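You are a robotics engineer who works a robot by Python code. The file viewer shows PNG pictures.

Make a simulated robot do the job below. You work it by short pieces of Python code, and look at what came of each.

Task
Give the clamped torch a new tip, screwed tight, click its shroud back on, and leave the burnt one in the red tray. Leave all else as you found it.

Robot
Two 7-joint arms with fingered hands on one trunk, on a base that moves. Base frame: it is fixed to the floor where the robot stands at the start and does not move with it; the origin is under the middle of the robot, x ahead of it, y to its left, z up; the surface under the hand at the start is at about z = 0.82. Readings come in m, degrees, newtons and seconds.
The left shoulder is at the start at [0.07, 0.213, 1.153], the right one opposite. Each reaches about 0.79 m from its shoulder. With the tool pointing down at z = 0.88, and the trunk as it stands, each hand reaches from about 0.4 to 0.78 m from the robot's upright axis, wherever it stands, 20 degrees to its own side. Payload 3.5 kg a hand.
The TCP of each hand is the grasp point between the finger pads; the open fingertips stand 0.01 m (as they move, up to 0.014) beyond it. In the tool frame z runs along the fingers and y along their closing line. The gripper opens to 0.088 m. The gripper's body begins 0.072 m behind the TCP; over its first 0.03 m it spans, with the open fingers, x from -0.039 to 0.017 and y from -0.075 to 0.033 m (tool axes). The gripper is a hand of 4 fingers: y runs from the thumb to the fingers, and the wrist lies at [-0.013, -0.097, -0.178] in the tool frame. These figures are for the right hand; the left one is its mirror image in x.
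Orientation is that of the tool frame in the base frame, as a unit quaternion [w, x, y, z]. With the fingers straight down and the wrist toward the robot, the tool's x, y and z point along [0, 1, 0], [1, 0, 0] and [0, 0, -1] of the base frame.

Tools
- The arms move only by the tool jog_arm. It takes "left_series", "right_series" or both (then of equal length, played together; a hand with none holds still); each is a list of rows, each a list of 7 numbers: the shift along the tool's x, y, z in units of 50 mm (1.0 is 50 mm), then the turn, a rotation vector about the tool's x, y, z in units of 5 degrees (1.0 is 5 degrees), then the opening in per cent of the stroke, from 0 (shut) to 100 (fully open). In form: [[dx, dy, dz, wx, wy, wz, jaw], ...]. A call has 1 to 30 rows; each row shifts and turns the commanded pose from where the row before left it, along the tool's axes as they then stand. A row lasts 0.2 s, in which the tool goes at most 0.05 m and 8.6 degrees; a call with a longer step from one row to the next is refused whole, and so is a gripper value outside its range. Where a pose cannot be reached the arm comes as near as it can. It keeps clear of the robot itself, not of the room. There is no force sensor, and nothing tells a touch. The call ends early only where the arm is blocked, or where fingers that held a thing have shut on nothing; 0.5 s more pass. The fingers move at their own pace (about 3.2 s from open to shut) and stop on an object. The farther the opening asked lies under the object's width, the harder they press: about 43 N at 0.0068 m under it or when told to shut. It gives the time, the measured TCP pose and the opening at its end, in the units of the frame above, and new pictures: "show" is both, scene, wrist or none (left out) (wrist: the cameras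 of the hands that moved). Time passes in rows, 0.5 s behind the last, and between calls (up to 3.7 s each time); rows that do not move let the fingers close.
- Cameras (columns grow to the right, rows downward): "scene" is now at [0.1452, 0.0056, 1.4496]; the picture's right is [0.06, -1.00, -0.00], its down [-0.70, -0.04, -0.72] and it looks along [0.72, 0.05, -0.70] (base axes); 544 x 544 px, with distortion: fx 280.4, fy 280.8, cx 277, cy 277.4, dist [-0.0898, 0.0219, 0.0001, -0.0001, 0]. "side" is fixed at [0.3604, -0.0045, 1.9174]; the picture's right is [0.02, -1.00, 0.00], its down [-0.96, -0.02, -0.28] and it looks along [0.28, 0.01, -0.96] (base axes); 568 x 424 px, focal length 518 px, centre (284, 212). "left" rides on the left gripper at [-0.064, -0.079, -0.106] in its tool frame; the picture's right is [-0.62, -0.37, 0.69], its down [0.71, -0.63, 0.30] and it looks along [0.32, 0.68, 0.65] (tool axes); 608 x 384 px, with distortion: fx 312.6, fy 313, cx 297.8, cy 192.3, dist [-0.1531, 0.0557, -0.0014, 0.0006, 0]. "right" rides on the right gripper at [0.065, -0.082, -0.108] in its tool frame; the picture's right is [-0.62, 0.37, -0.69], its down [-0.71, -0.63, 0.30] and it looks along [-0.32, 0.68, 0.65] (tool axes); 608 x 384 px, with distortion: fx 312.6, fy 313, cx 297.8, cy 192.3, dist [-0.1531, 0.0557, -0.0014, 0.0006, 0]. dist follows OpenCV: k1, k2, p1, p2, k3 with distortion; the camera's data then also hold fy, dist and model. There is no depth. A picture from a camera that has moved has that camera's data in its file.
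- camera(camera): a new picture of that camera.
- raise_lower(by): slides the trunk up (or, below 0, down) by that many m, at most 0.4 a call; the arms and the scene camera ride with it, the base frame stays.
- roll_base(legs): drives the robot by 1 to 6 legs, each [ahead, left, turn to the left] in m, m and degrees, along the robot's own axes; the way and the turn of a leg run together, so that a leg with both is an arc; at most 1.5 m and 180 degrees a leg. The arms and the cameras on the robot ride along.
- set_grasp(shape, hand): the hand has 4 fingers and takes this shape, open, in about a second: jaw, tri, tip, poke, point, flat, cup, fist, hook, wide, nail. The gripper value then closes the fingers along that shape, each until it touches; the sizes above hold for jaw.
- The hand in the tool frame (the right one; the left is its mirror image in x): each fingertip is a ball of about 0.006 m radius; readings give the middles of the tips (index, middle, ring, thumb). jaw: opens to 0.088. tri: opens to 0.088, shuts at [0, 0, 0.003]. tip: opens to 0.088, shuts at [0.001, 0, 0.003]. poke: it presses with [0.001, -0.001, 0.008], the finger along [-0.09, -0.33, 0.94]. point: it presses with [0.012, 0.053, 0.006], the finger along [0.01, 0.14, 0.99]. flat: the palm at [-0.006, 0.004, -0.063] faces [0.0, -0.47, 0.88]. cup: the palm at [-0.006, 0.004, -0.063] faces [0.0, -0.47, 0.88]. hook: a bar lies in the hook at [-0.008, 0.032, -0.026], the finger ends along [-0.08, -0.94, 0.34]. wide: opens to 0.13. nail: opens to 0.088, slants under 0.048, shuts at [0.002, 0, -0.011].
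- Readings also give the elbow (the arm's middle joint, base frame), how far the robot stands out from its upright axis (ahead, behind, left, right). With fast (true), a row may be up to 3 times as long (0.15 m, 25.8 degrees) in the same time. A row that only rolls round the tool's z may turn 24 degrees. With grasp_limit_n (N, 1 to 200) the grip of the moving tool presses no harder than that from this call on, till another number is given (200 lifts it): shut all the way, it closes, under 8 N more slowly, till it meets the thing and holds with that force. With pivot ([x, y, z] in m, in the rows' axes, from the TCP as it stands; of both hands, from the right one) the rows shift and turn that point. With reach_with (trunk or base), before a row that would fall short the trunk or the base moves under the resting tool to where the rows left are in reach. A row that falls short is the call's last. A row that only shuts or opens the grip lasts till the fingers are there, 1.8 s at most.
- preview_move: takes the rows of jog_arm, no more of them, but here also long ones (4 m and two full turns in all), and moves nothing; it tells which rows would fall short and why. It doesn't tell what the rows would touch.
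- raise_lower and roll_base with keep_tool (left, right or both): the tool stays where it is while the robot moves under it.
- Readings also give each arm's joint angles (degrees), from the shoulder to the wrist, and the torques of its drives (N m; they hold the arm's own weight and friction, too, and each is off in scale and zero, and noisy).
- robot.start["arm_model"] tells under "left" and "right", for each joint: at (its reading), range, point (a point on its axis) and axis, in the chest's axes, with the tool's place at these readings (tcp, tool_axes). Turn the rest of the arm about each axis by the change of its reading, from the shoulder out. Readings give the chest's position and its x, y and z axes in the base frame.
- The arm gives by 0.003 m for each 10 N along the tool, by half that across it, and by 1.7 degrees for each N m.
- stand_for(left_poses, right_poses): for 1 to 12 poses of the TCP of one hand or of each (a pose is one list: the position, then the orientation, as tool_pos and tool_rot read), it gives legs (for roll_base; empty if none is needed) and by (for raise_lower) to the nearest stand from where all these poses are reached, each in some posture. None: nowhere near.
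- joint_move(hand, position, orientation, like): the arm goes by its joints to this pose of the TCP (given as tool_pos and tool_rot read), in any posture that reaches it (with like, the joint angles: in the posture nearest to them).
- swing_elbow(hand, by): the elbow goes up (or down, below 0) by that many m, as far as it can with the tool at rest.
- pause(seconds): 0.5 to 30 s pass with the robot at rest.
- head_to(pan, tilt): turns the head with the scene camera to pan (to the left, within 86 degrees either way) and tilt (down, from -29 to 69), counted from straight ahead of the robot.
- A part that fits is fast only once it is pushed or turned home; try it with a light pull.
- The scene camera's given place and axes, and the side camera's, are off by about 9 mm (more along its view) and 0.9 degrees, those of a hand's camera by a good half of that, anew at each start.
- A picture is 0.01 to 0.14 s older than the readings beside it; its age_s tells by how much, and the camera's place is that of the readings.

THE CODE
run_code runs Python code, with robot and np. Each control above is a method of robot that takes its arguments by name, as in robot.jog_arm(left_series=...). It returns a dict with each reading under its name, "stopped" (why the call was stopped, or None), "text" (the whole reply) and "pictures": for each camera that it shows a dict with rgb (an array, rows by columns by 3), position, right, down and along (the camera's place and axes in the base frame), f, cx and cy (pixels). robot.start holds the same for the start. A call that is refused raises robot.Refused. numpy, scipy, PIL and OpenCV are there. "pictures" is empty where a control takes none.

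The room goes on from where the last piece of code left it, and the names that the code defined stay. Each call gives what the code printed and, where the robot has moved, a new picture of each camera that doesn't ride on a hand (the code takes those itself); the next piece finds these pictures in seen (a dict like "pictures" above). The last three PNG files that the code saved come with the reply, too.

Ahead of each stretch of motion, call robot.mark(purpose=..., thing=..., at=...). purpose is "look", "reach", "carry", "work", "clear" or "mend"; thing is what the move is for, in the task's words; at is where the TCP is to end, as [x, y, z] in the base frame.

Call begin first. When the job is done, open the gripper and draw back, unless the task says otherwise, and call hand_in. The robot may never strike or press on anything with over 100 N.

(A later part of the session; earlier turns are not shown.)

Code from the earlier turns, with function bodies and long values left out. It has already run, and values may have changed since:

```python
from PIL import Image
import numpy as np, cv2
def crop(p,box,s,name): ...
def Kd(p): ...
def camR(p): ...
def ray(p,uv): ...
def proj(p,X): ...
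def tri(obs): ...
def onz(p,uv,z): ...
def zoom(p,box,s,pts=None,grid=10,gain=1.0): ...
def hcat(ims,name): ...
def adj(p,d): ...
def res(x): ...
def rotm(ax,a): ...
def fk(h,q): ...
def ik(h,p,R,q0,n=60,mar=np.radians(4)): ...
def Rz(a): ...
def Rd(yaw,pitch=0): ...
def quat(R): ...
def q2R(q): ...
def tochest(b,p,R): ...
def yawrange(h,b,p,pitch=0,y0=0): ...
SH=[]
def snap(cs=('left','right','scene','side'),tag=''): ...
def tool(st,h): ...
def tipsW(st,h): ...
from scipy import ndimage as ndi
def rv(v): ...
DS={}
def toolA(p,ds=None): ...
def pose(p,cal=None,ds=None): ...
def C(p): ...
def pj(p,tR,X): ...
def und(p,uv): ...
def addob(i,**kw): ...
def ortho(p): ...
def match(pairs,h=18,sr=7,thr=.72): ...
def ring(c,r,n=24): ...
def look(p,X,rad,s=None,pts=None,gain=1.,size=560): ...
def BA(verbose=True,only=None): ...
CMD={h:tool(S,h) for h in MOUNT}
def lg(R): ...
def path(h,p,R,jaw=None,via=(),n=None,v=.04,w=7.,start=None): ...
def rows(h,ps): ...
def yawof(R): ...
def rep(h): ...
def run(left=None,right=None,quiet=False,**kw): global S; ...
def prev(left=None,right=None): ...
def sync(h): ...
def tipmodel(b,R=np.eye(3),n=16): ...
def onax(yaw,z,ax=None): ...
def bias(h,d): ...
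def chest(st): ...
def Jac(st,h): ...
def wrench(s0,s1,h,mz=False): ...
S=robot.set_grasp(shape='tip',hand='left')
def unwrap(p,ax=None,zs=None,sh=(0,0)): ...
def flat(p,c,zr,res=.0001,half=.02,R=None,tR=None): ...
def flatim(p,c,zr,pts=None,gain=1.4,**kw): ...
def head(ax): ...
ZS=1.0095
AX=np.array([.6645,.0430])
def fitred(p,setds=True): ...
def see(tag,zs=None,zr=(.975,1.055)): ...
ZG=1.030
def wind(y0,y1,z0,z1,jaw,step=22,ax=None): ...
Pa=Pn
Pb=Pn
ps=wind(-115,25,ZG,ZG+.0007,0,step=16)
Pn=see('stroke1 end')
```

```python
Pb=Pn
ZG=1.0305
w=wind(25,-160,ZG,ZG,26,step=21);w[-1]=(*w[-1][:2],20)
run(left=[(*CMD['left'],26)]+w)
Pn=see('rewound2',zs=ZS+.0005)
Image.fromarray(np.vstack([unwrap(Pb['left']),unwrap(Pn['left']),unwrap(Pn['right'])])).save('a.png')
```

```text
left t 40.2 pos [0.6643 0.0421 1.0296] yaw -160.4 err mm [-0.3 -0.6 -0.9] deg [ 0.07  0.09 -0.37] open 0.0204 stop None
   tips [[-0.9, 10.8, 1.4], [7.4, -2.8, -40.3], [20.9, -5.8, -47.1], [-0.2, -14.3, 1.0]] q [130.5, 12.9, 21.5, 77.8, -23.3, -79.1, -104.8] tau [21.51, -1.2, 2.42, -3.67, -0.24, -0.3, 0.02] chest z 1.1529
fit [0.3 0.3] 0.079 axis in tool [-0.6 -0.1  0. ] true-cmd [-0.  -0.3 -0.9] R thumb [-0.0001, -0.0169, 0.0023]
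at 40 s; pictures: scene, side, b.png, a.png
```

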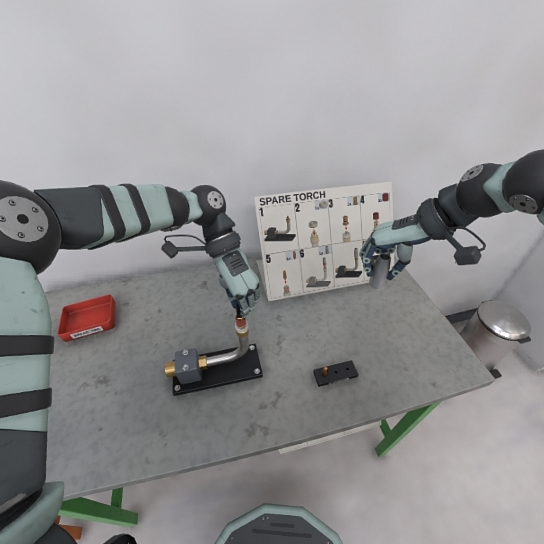

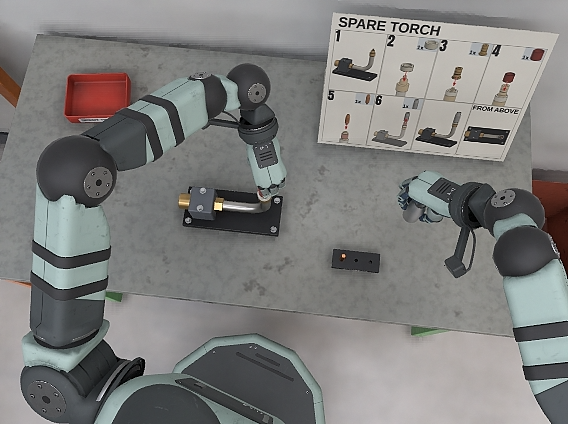

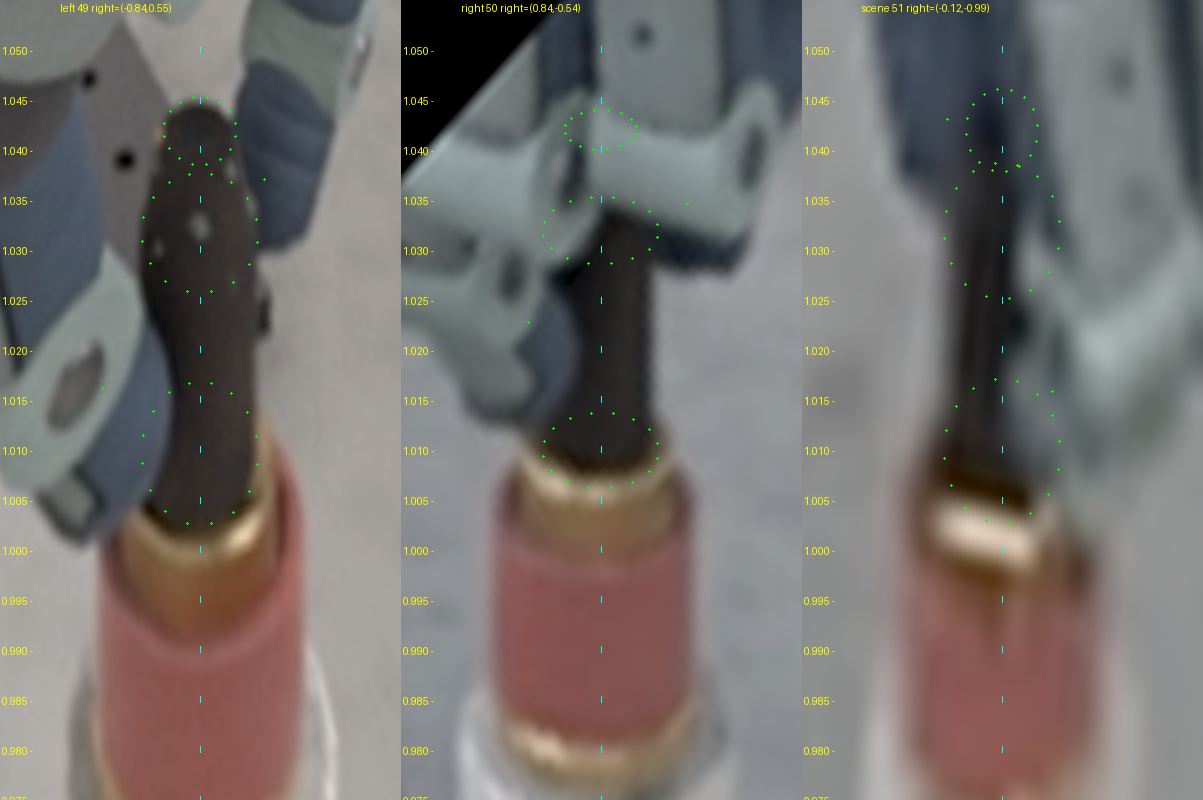

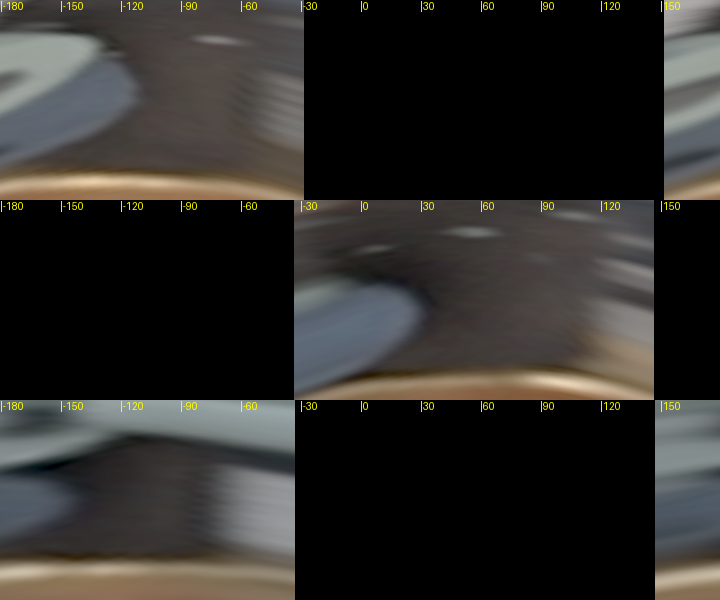

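```python
Pb=Pn
run(left=[(*CMD['left'],0)]+wind(-160,25,ZG,ZG+.0035,0,step=17),grasp_limit_n=12)
Pn=see('stroke2 end',zs=ZS+.001)
Image.fromarray(np.vstack([unwrap(Pb['left']),unwrap(Pn['left']),unwrap(Pn['right']),unwrap(SH[19])])).save('a.png')
```

```text
left t 44.1 pos [0.6627 0.0432 1.0317] yaw 25.2 err mm [-1.7 -0.1 -2.3] deg [-0.1   0.06  0.16] open 0.0123 stop None
   tips [[-3.0, 9.5, 2.7], [7.5, -1.9, -50.6], [21.1, -3.4, -54.5], [-0.2, -8.7, 2.1]] q [152.4, -10.8, 36.4, 109.7, 51.7, -25.6, 54.8] tau [19.85, 5.65, 0.71, -5.36, 0.82, 0.31, 0.02] chest z 1.1528
fit [ 0.1 -0.9] 0.072 axis in tool [-0.1  1.8 -0. ] true-cmd [-1.6 -1.  -2.3] R thumb [0.0011, -0.0168, 0.0028]
at 44 s; pictures: scene, side, b.png, a.png
```

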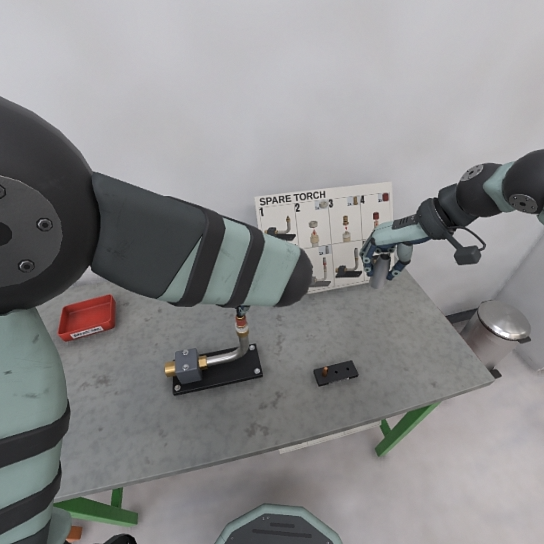

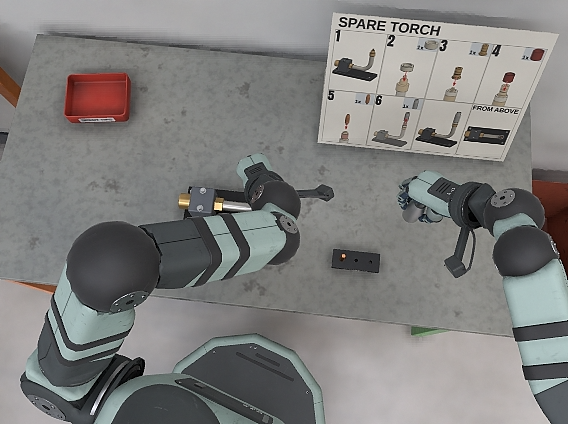

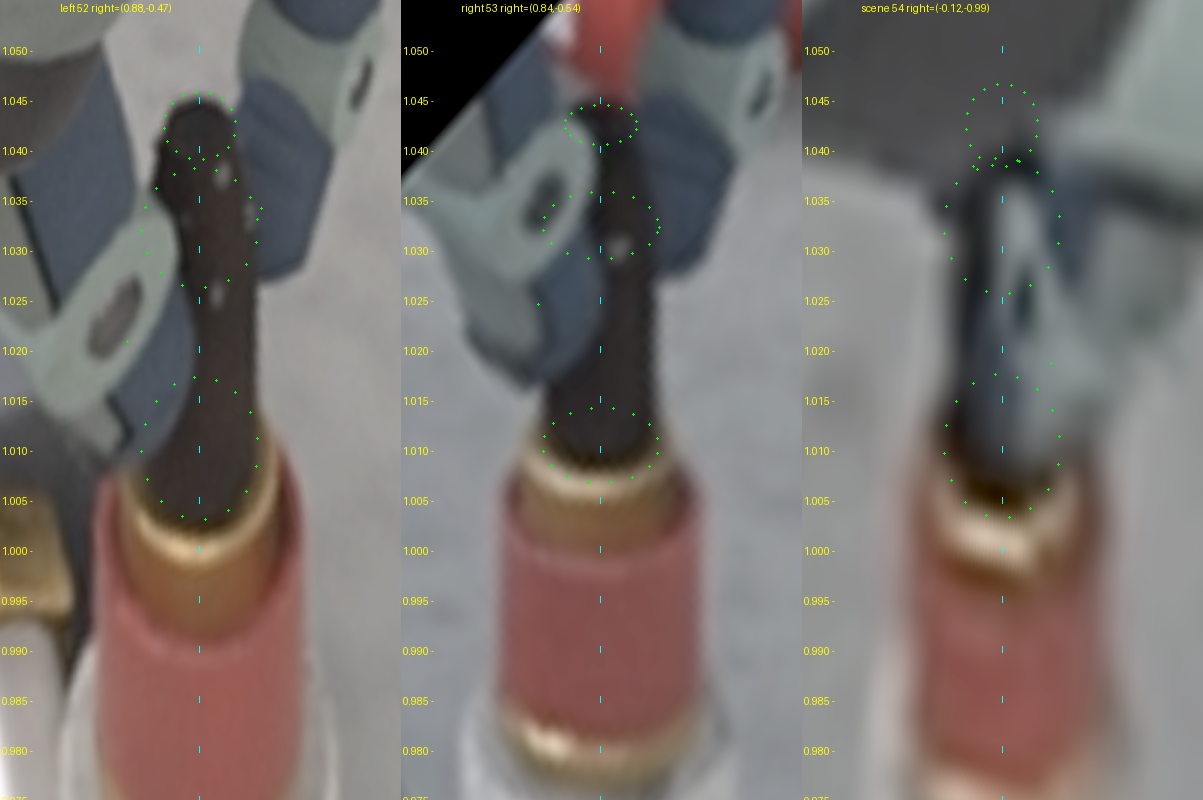

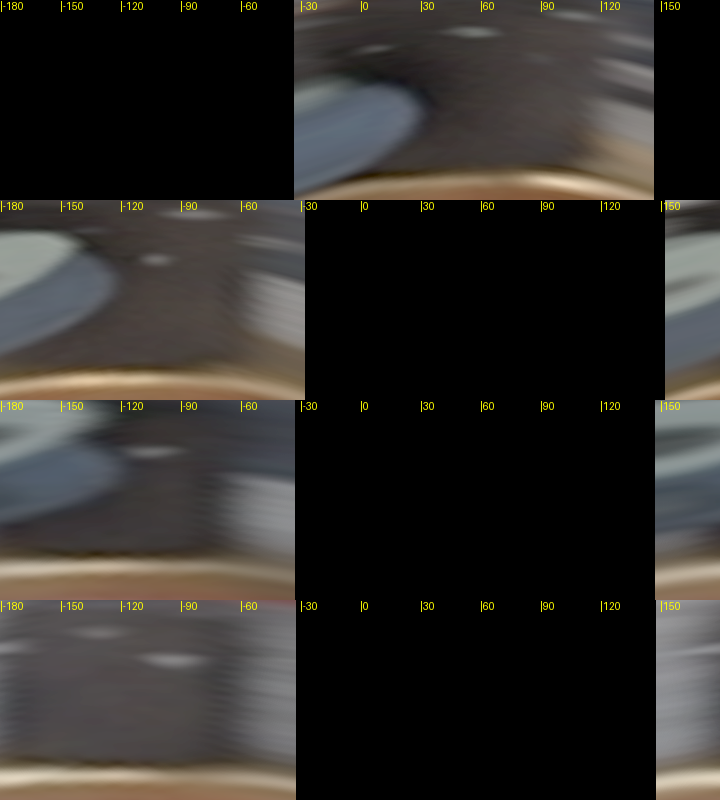

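```python
def rewind(y0,y1,z,zs):
    w=wind(y0,y1,CMD['left'][0][2],z,26,step=21);w[-1]=(*w[-1][:2],20)
    assert run(left=[(*CMD['left'],26)]+w)
    return see('rewound',zs=zs)
def recentre(Pn):
    e=Pn['ax'][0]+.0008
    if abs(e)>.0011:
        print('recentre',e);bias('left',-CMD['left'][1]@[e*.7,0,0]);return True
    return False
ZG=1.031
Pb=rewind(25,-160,ZG,ZS+.001)
assert np.abs(Pb['ax']).max()<.003
pre=[(*onax(-160,ZG),17)] if recentre(Pb) else []
run(left=pre+[(*onax(-160,ZG),0)]+wind(-160,25,ZG,ZG+.0035,0,step=17))
Pn=see('stroke3 end',zs=ZS+.0015)
Image.fromarray(np.vstack([unwrap(Pb['left']),unwrap(Pn['left']),unwrap(Pn['right']),unwrap(SH[46])])).save('a.png')
```

```text
left t 47.8 pos [0.6646 0.0432 1.0309] yaw -160.3 err mm [-0.   0.5 -0.1] deg [ 0.09 -0.07 -0.3 ] open 0.0183 stop None
   tips [[-0.4, 11.0, 1.5], [6.8, -2.5, -40.4], [21.1, -6.7, -47.6], [-0.3, -12.0, 1.2]] q [130.6, 13.2, 21.6, 77.9, -22.7, -79.1, -105.4] tau [21.76, -0.84, 2.17, -3.64, -0.25, -0.29, 0.02] chest z 1.1526
fit [0.5 0.8] 0.078 axis in tool [ 0.7  0.9 -0. ] true-cmd [ 0.5  1.3 -0.1] R thumb [-0.001, -0.0169, 0.0022]
recentre 0.0015392605262658642
left t 52.1 pos [0.6636 0.0456 1.0324] yaw 25.1 err mm [-0.8  2.3 -2.1] deg [ 0.13 -0.22  0.07] open 0.0065 stop None
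   tips [[-1.9, 7.5, 4.4], [6.9, -1.7, -49.0], [20.1, -3.0, -55.4], [-0.8, -11.0, 1.7]] q [151.9, -10.3, 37.0, 109.7, 53.0, -25.2, 54.3] tau [17.57, 4.98, 1.83, -5.55, 0.06, 0.45, 0.13] chest z 1.153
fit [-0.3 -2. ] 0.072 axis in tool [-1.1  0.8  0. ] true-cmd [-1.1  0.3 -2.1] R thumb [-0.0005, -0.0175, 0.0016]
at 52 s; pictures: scene, side, b.png, a.png
```

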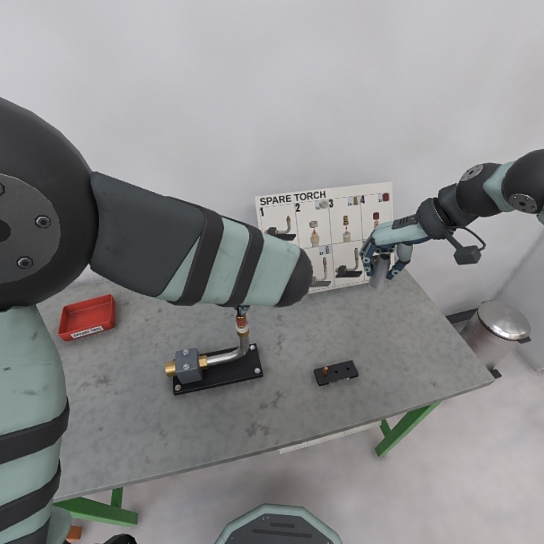

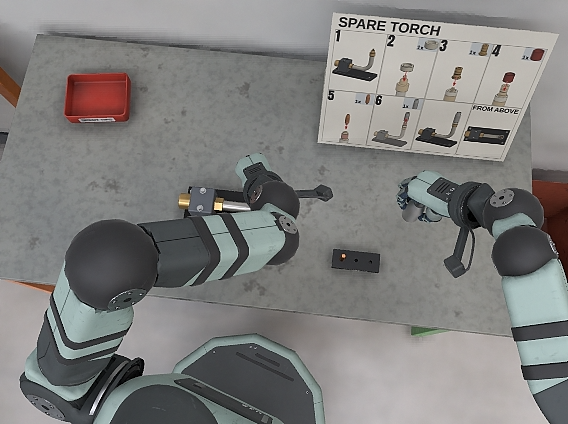

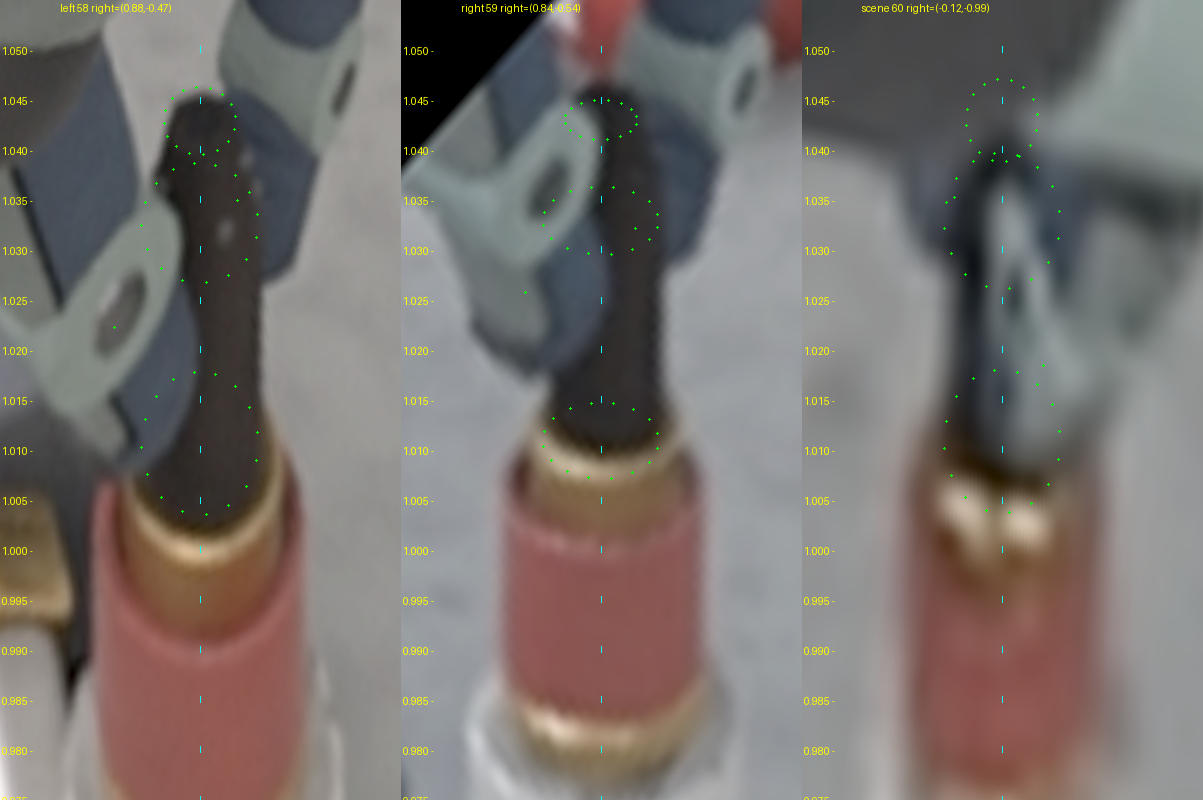

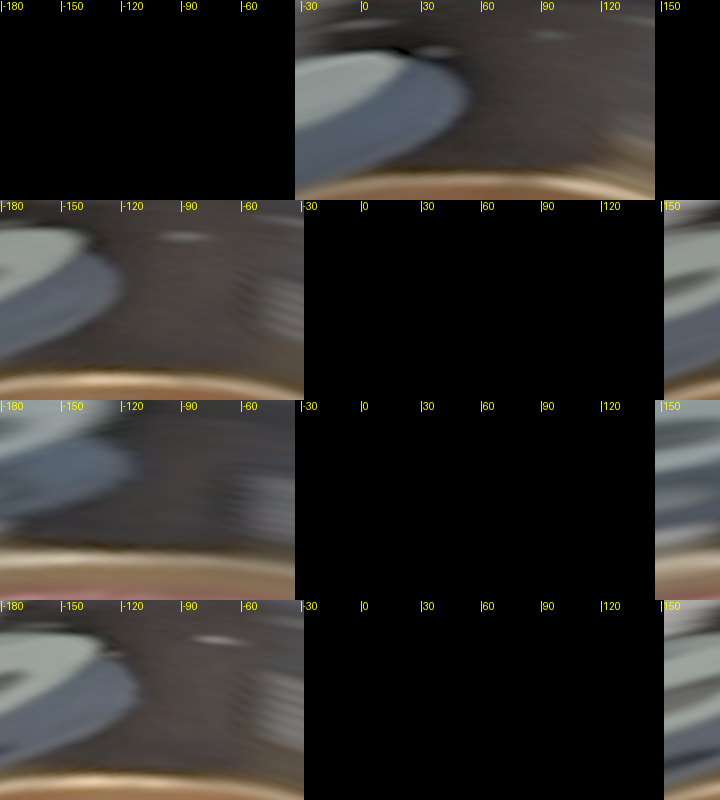

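```python
ZG=1.0314
Pb=rewind(25,-160,ZG,ZS+.0013)
assert np.abs(Pb['ax']).max()<.003
pre=[(*onax(-160,ZG),17)] if recentre(Pb) else []
run(left=pre+[(*onax(-160,ZG),0)]+wind(-160,25,ZG,ZG+.004,0,step=17))
Pn=see('stroke4 end',zs=ZS+.0018)
Image.fromarray(np.vstack([unwrap(Pb['left']),unwrap(Pn['left']),unwrap(Pn['right']),unwrap(SH[52])])).save('a.png')
```

```text
left t 55.9 pos [0.6639 0.0411 1.0305] yaw -160.0 err mm [-0.7 -1.6 -0.9] deg [-0.29 -0.22 -0.05] open 0.0191 stop None
   tips [[0.3, 13.0, 3.1], [8.6, -4.2, -40.1], [19.8, -5.3, -47.2], [-0.1, -14.4, 1.9]] q [130.9, 13.3, 22.1, 78.1, -21.1, -78.9, -106.3] tau [21.74, -1.57, 2.48, -3.6, -0.43, -0.44, -0.12] chest z 1.1534
fit [1.5 1.7] 0.079 axis in tool [-0.5  0.8 -0. ] true-cmd [ 0.8  0.1 -0.9] R thumb [0.0007, -0.0166, 0.0026]
left t 59.8 pos [0.663  0.0454 1.0327] yaw 25.2 err mm [-1.4  2.1 -2.7] deg [ 0.36 -0.5   0.16] open 0.0094 stop None
   tips [[-1.3, 8.8, 3.8], [6.8, -2.1, -48.7], [20.9, -3.0, -55.1], [-0.4, -9.8, 2.0]] q [151.8, -10.3, 37.4, 109.7, 53.5, -25.2, 54.5] tau [19.0, 5.63, 1.07, -5.8, 0.62, 0.54, 0.2] chest z 1.1537
fit [-0.7 -2.4] 0.075 axis in tool [-0.9  2.   0. ] true-cmd [-2.1 -0.3 -2.7] R thumb [0.001, -0.0167, 0.0016]
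at 60 s; pictures: scene, side, b.png, a.png
```

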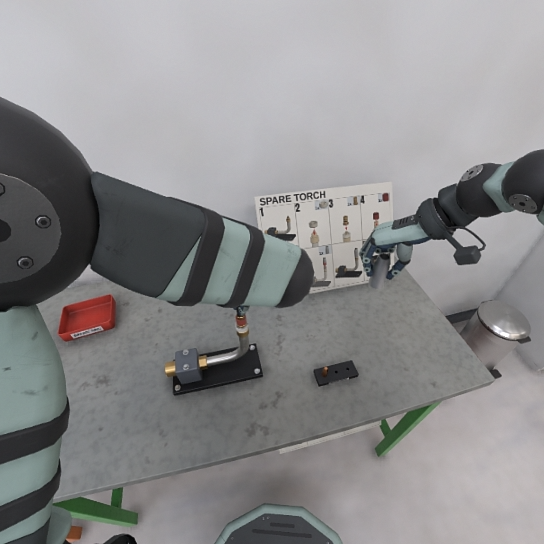

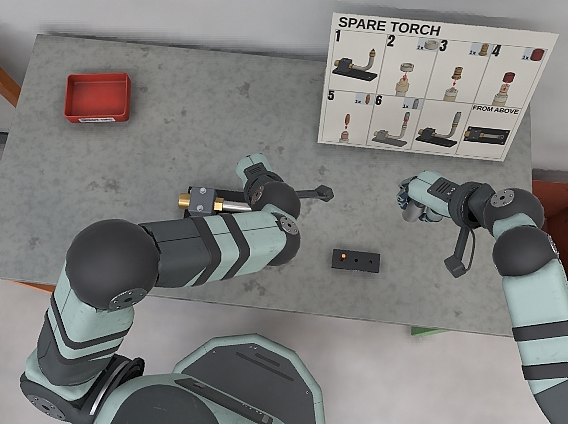

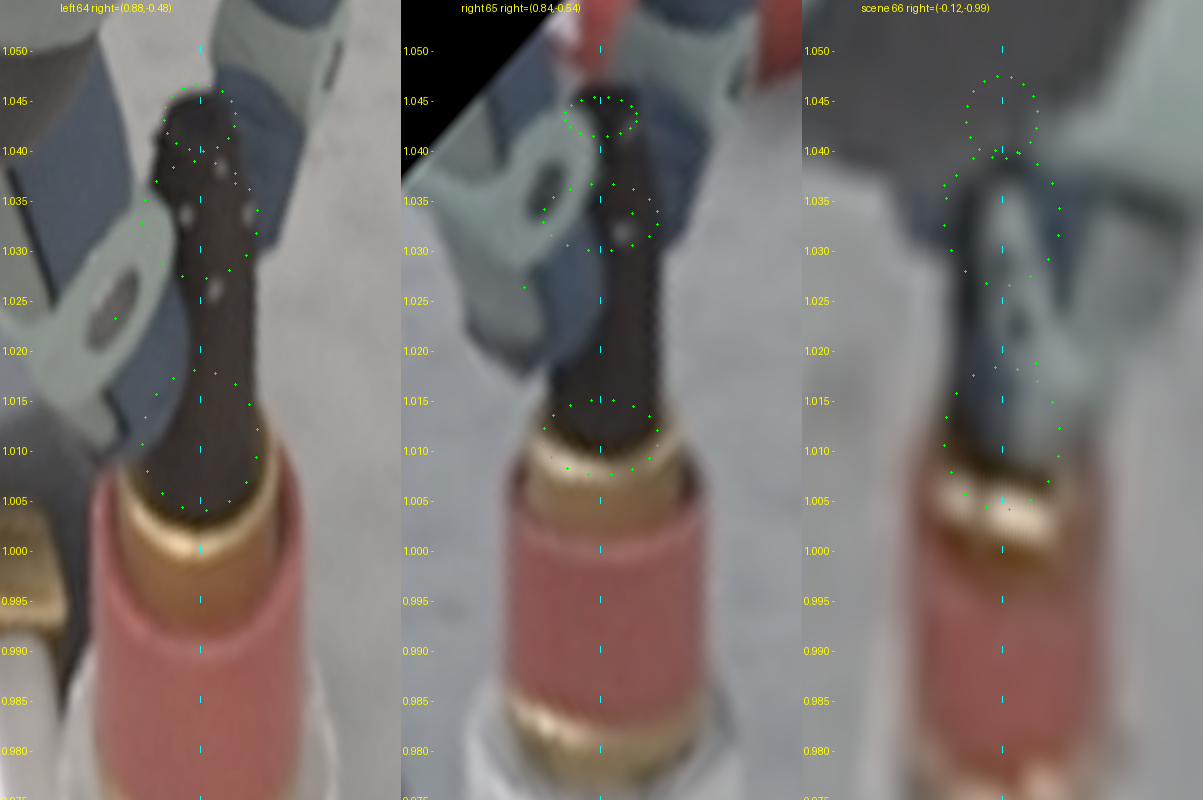

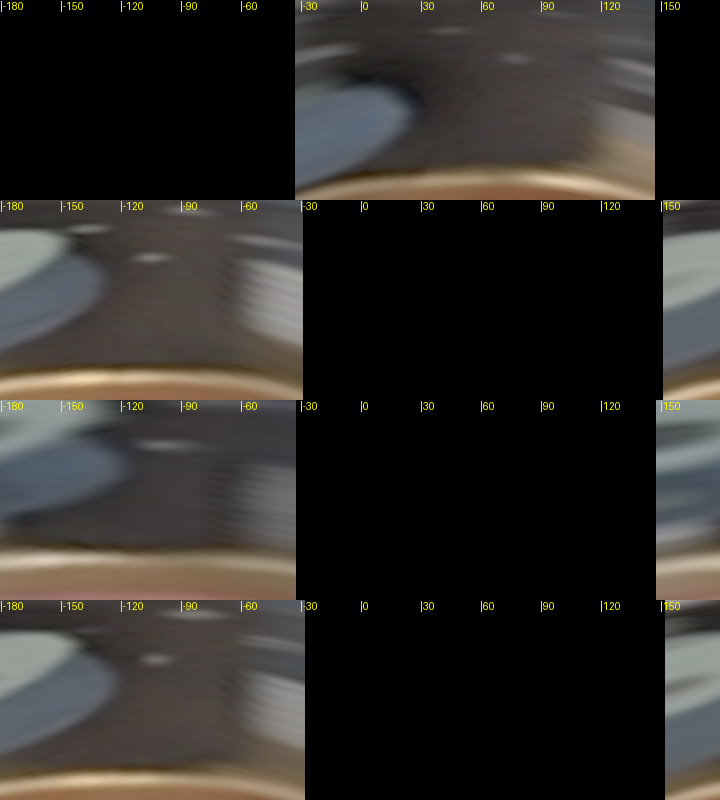

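```python
hcat([flatim(SH[i],AX,(.955,1.052),None) for i in(19,47,53,65)],'a.png')
for i in(46,52,64):DS[i]=np.zeros(6)
hcat([flatim(SH[i],AX,(.945,1.052),None) for i in(32,46,52,64)],'b.png')
hcat([zoom(SH[5],(180,40,370,185),7,grid=0)],'c.png')
print(wrench(SH[46]['st'],S,'left'))
```

```text
(array([-1.04, -1.26,  7.44]), array([0.63, 0.32, 0.86]))
at 60 s; pictures: a.png, b.png, c.png
```

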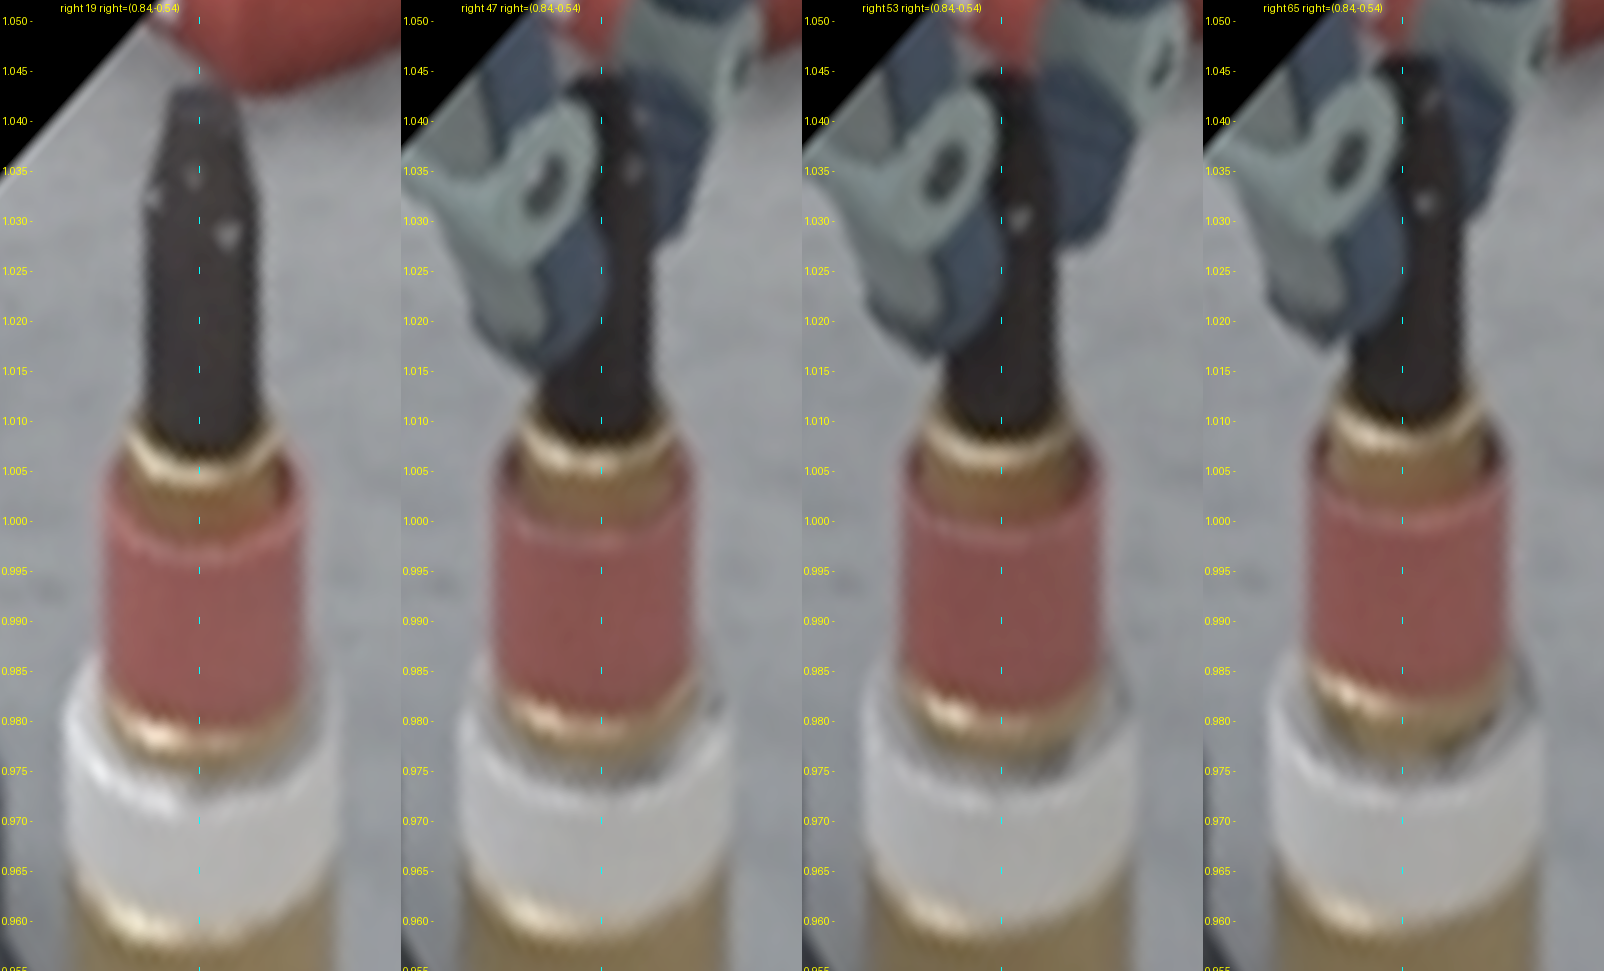

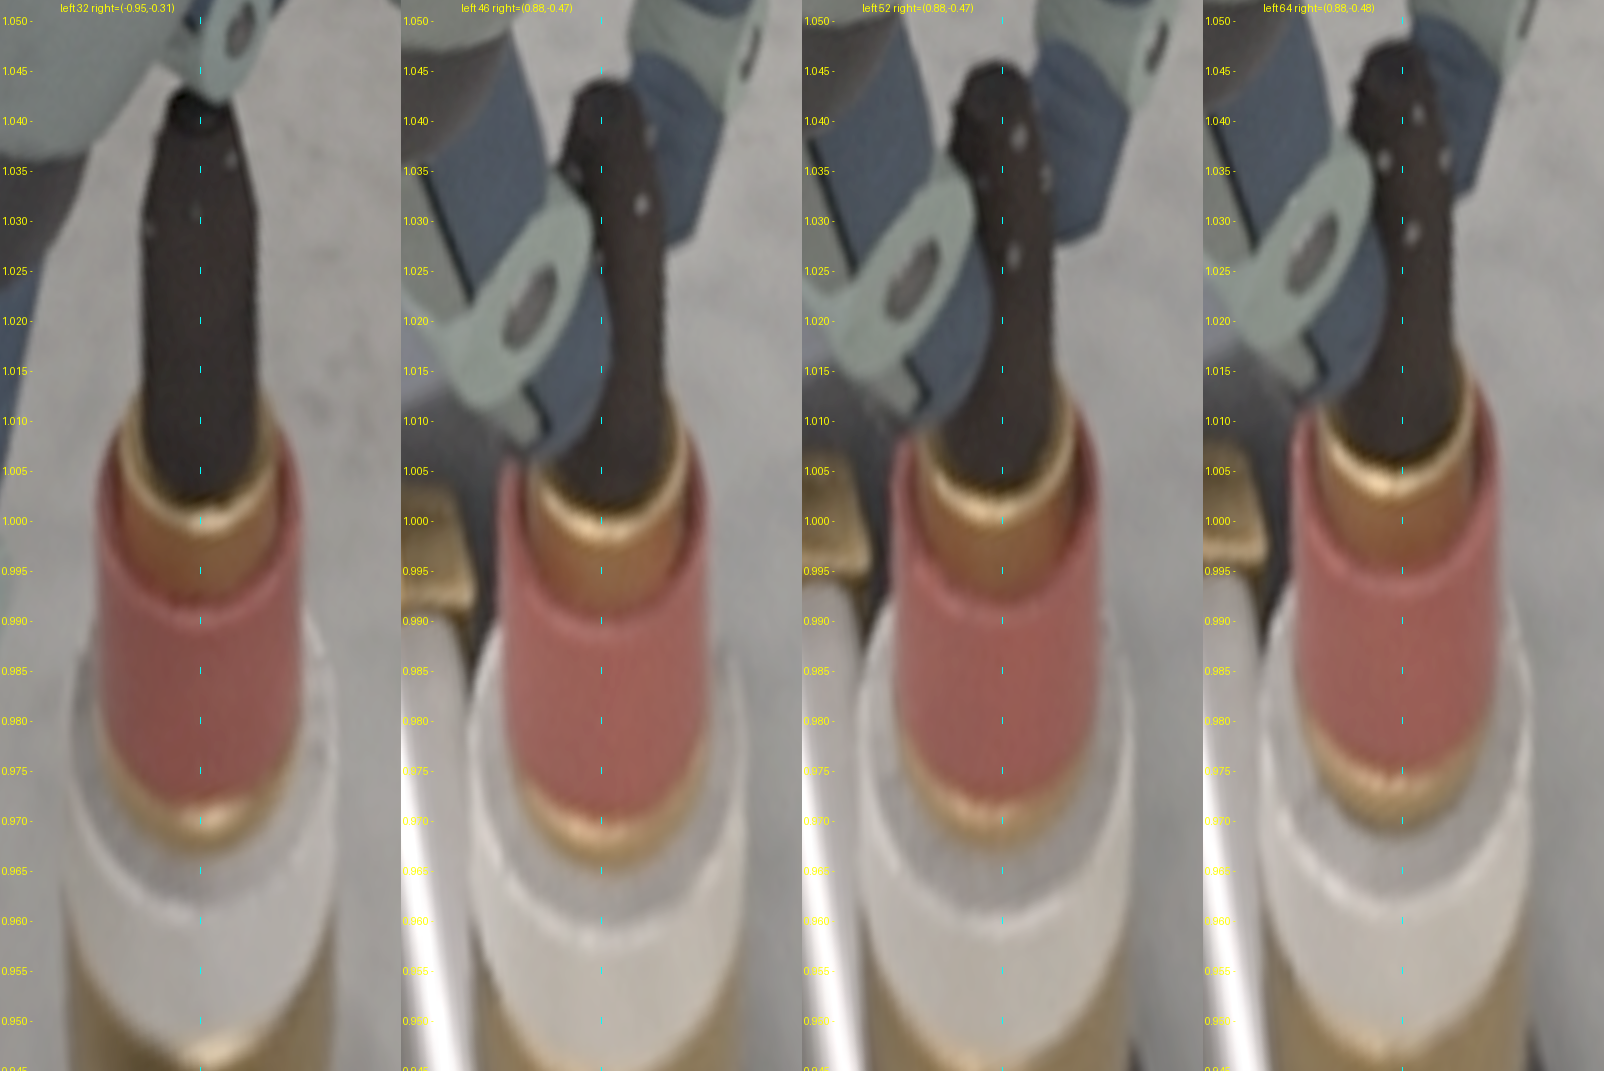

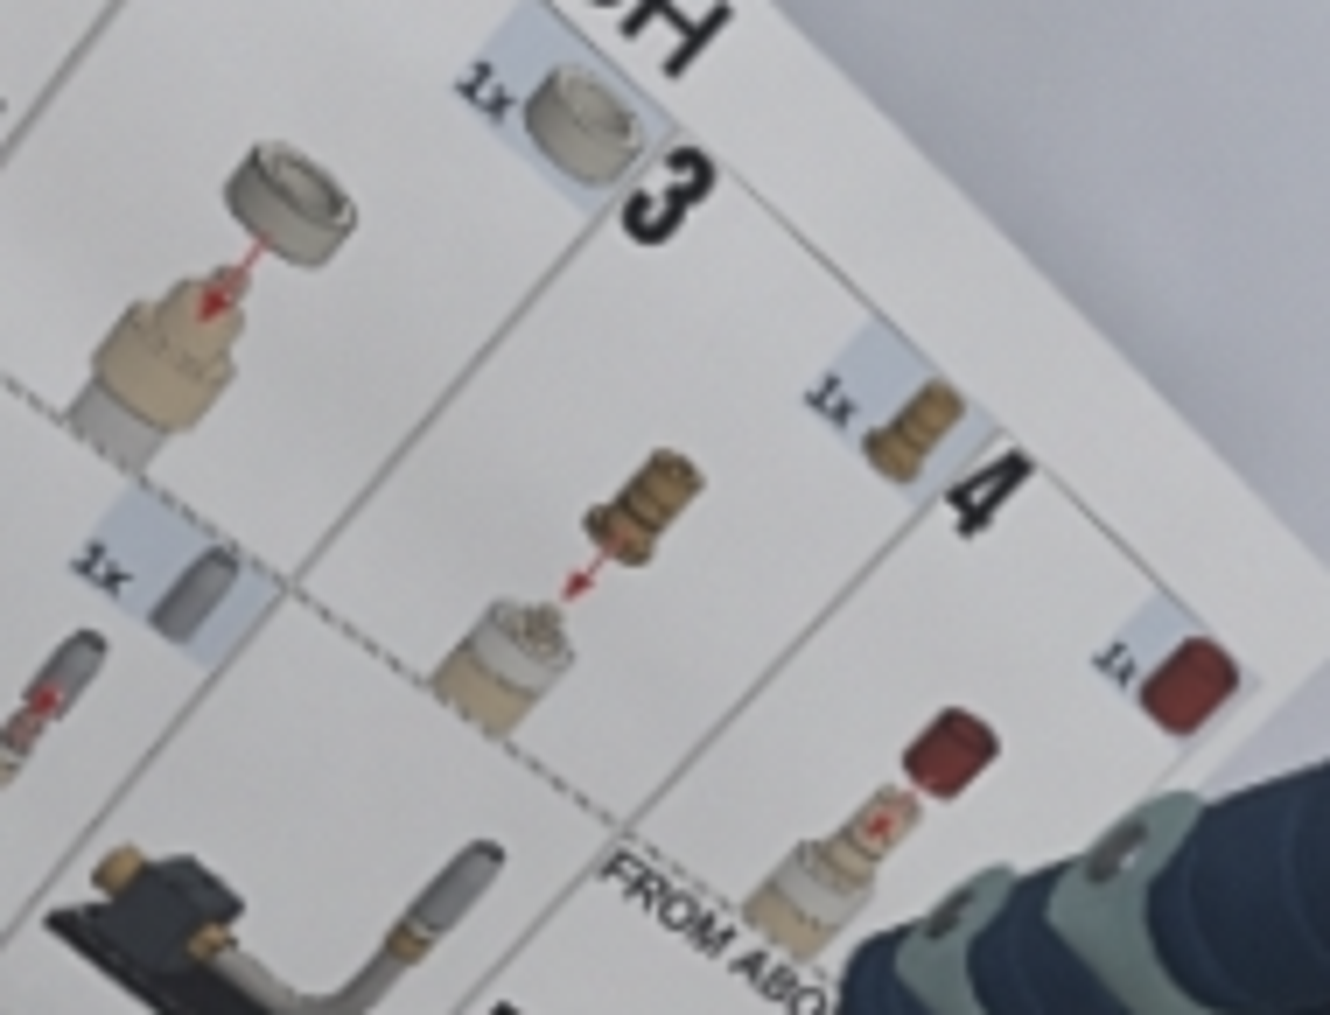

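```python
DZ=[.0022]
def fitred(p,setds=True,dz=None):
    dz=DZ[0] if dz is None else dz
    a=p['rgb'].astype(np.float32);m=ndi.gaussian_filter((a[...,0]-2*a[...,1]+a[...,2])/(a.sum(2)+30),.6)
    t,R=pose(p,ds=np.zeros(6));d=t[:2]-AX;a0=np.arctan2(d[1],d[0]);r=.0102;ph=np.arccos(r/np.linalg.norm(d))
    def cont(e):
        P_=[[AX[0]+(r+e)*np.cos(a0+sg*ph),AX[1]+(r+e)*np.sin(a0+sg*ph),z+dz] for sg in(-1,1) for z in np.linspace(.988,1.002,12)]
        P_+=[[AX[0]+(r+e*abs(np.sin(b)))*np.cos(a0+b),AX[1]+(r+e*abs(np.sin(b)))*np.sin(a0+b),dz+.9865-1.4*e*np.cos(b)] for b in np.linspace(-1.2,1.2,20)]
        return np.array(P_)
    ci,co=cont(-.0005),cont(.0005)
    def sc(x):
        tR=(t+[x[0],x[1],0],R);f=lambda c:ndi.map_coordinates(m,pj(p,tR,c).T[::-1],order=1)
        return (f(ci)-f(co)).mean()
    best=np.zeros(2)
    for st,n in((.0006,7),(.0001,6)):
        g=[best+st*np.array([i,j]) for i in range(-n,n+1) for j in range(-n,n+1)];v=[sc(x) for x in g];best=g[int(np.argmax(v))]
    if setds:DS[p['id']]=np.r_[best,0,0,0,0]
    return best,max(v)
robot.mark(purpose='mend',thing='brass tip holder of the torch',at=[*map(float,AX),1.031])
run(left=wind(25,-160,1.033,1.0315,0,step=17))
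DZ[0]=.0017
Pa=see('back1 end',zs=ZS+DZ[0])
Pn=rewind(-160,25,1.031,ZS+DZ[0])
Image.fromarray(np.vstack([unwrap(Pa['left']),unwrap(Pn['left']),unwrap(SH[58])])).save('a.png')
```

```text
left t 62.9 pos [0.6649 0.04   1.0315] yaw -159.8 err mm [ 0.3 -2.7  0. ] deg [0.16 0.03 0.2 ] open 0.0098 stop None
   tips [[-1.4, 9.2, 2.8], [6.8, -2.1, -48.7], [20.9, -3.0, -55.1], [-2.0, -10.1, 2.3]] q [130.5, 13.3, 22.5, 77.6, -21.2, -79.2, -105.7] tau [22.19, -0.9, 2.45, -3.61, -0.38, -0.93, 0.07] chest z 1.1538
fit [0.9 0.2] 0.078 axis in tool [-3.1  0.3  0. ] true-cmd [ 1.2 -2.5  0. ] R thumb [0.0016, -0.0175, 0.0023]
left t 67.4 pos [0.6658 0.0417 1.0304] yaw 24.9 err mm [ 1.4 -1.6 -0.6] deg [ 0.04 -0.16 -0.09] open 0.016 stop None
   tips [[-0.9, 15.1, 2.7], [6.8, -3.0, -39.6], [20.9, -5.1, -45.7], [0.5, -14.7, 2.8]] q [151.1, -9.9, 37.4, 109.0, 53.8, -24.6, 53.8] tau [16.35, 6.0, 0.52, -3.82, 0.52, -0.12, -0.09] chest z 1.1531
fit [ 0.5 -0.6] 0.07 axis in tool [ 2.5 -0.8 -0. ] true-cmd [ 1.9 -2.2 -0.6] R thumb [0.0008, -0.0168, 0.0014]
at 67 s; pictures: scene, side, b.png, a.png
```

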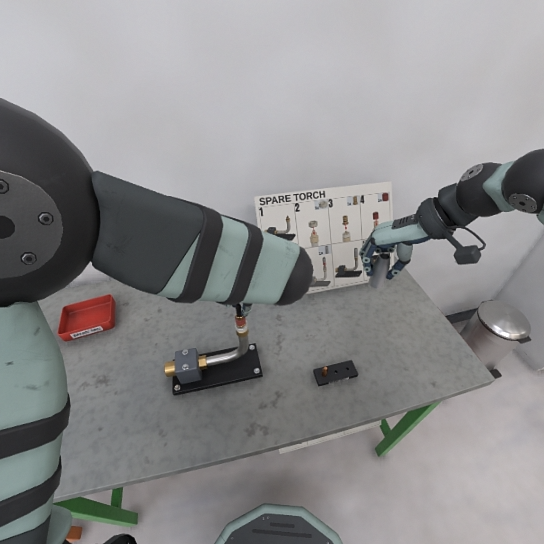

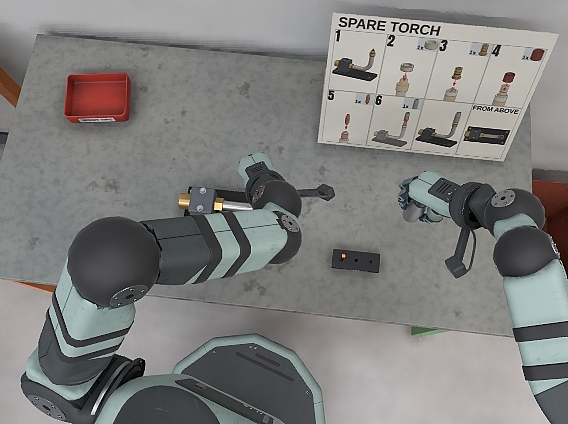

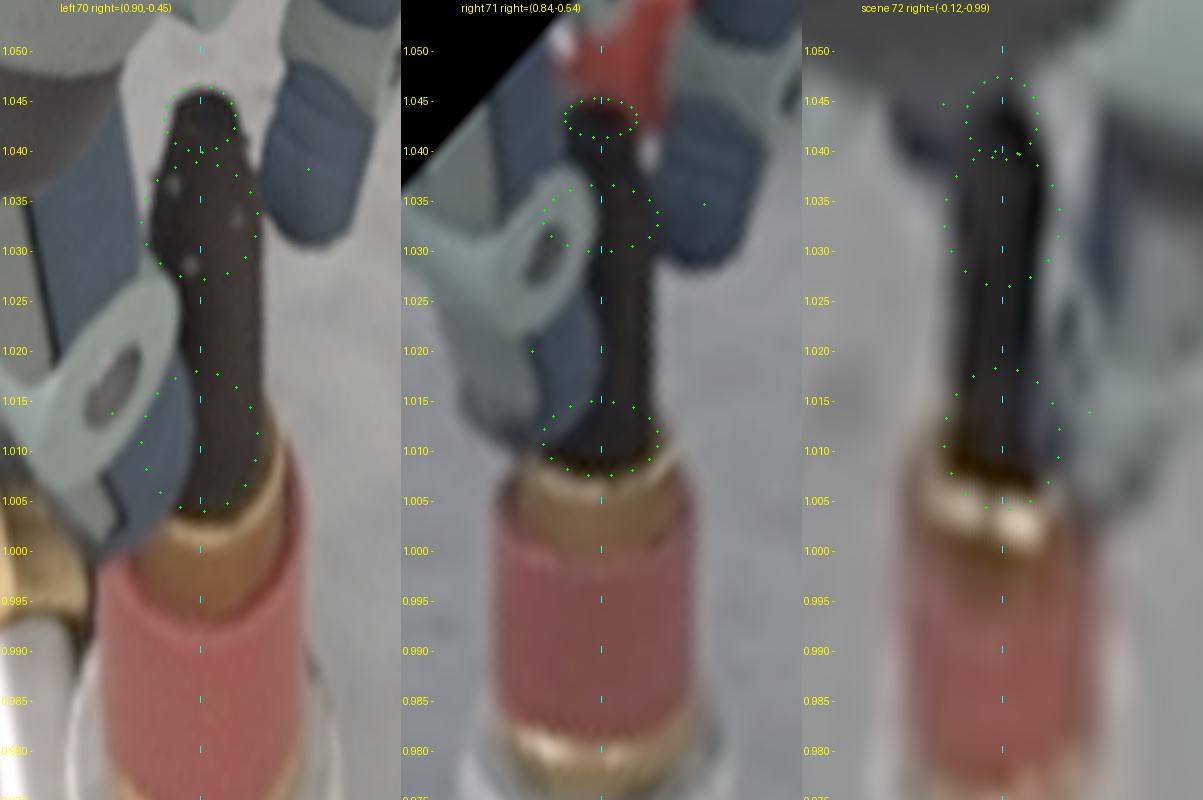

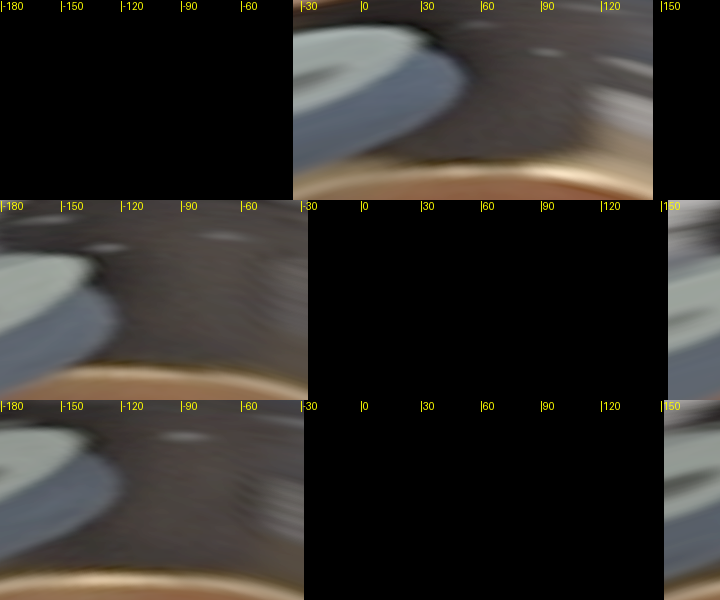

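```python
EE={-160:np.array([.0005,0.]),25:np.array([.0016,-.0022])}
def Ey(y):
    ks=sorted(EE);return np.array([np.interp(y,ks,[EE[k][i] for k in ks]) for i in(0,1)])
OFF=np.array([-.0007,0,0])
def onax(yaw,z,ax=None):
    R=Rd(yaw);return np.r_[AX-Ey(yaw) if ax is None else ax,z]-R@OFF,R
def recentre(Pn,y,gain=.7):
    e=Pn['ax']-OFF
    if abs(e[0])>.0011:
        print('recentre',e);EE[y]=EE[y]-gain*(Rd(y)@[e[0],e[1]*.5,0])[:2];return True
    return False
run(left=[(*onax(25,1.031),18),(*onax(25,1.031),16),(*onax(25,1.031),0)]+wind(25,-160,1.031,1.0303,0,step=17))
DZ[0]=.0011
Pa=see('back2 end',zs=ZS+DZ[0])
assert np.abs(Pa['ax']).max()<.005
Pn=rewind(-160,25,1.0305,ZS+DZ[0])
Image.fromarray(np.vstack([unwrap(Pa['left']),unwrap(Pn['left']),unwrap(SH[52])])).save('a.png')
```

```text
left t 71.6 pos [0.6663 0.0403 1.0327] yaw -160.3 err mm [ 2.1 -2.   2.4] deg [-0.09  0.07 -0.3 ] open 0.0081 stop None
   tips [[-0.4, 9.0, 3.4], [7.6, -2.2, -48.7], [21.7, -3.9, -54.5], [-0.5, -8.9, 2.0]] q [130.6, 13.3, 22.3, 77.8, -20.9, -79.3, -106.6] tau [22.1, -0.73, 2.12, -3.89, -0.35, -0.72, -0.03] chest z 1.1529
fit [0.2 2.9] 0.079 axis in tool [-0.5  2.   0. ] true-cmd [2.3 0.9 2.4] R thumb [0.0008, -0.0168, 0.0014]
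left t 75.5 pos [0.6635 0.0451 1.0303] yaw 25.2 err mm [ 0.9 -0.7 -0.2] deg [ 0.1  -0.06  0.16] open 0.016 stop None
   tips [[-0.8, 11.0, 1.4], [6.7, -3.1, -39.4], [21.1, -5.4, -48.1], [0.2, -12.0, 2.1]] q [150.8, -9.2, 37.9, 109.6, 54.6, -24.4, 54.1] tau [16.67, 4.84, 0.72, -3.89, 0.6, -0.05, -0.1] chest z 1.1534
fit [ 0.3 -1. ] 0.073 axis in tool [-1.3  0.2 -0. ] true-cmd [ 1.2 -1.7 -0.2] R thumb [0.0008, -0.0168, 0.0014]
at 75 s; pictures: scene, side, b.png, a.png
```

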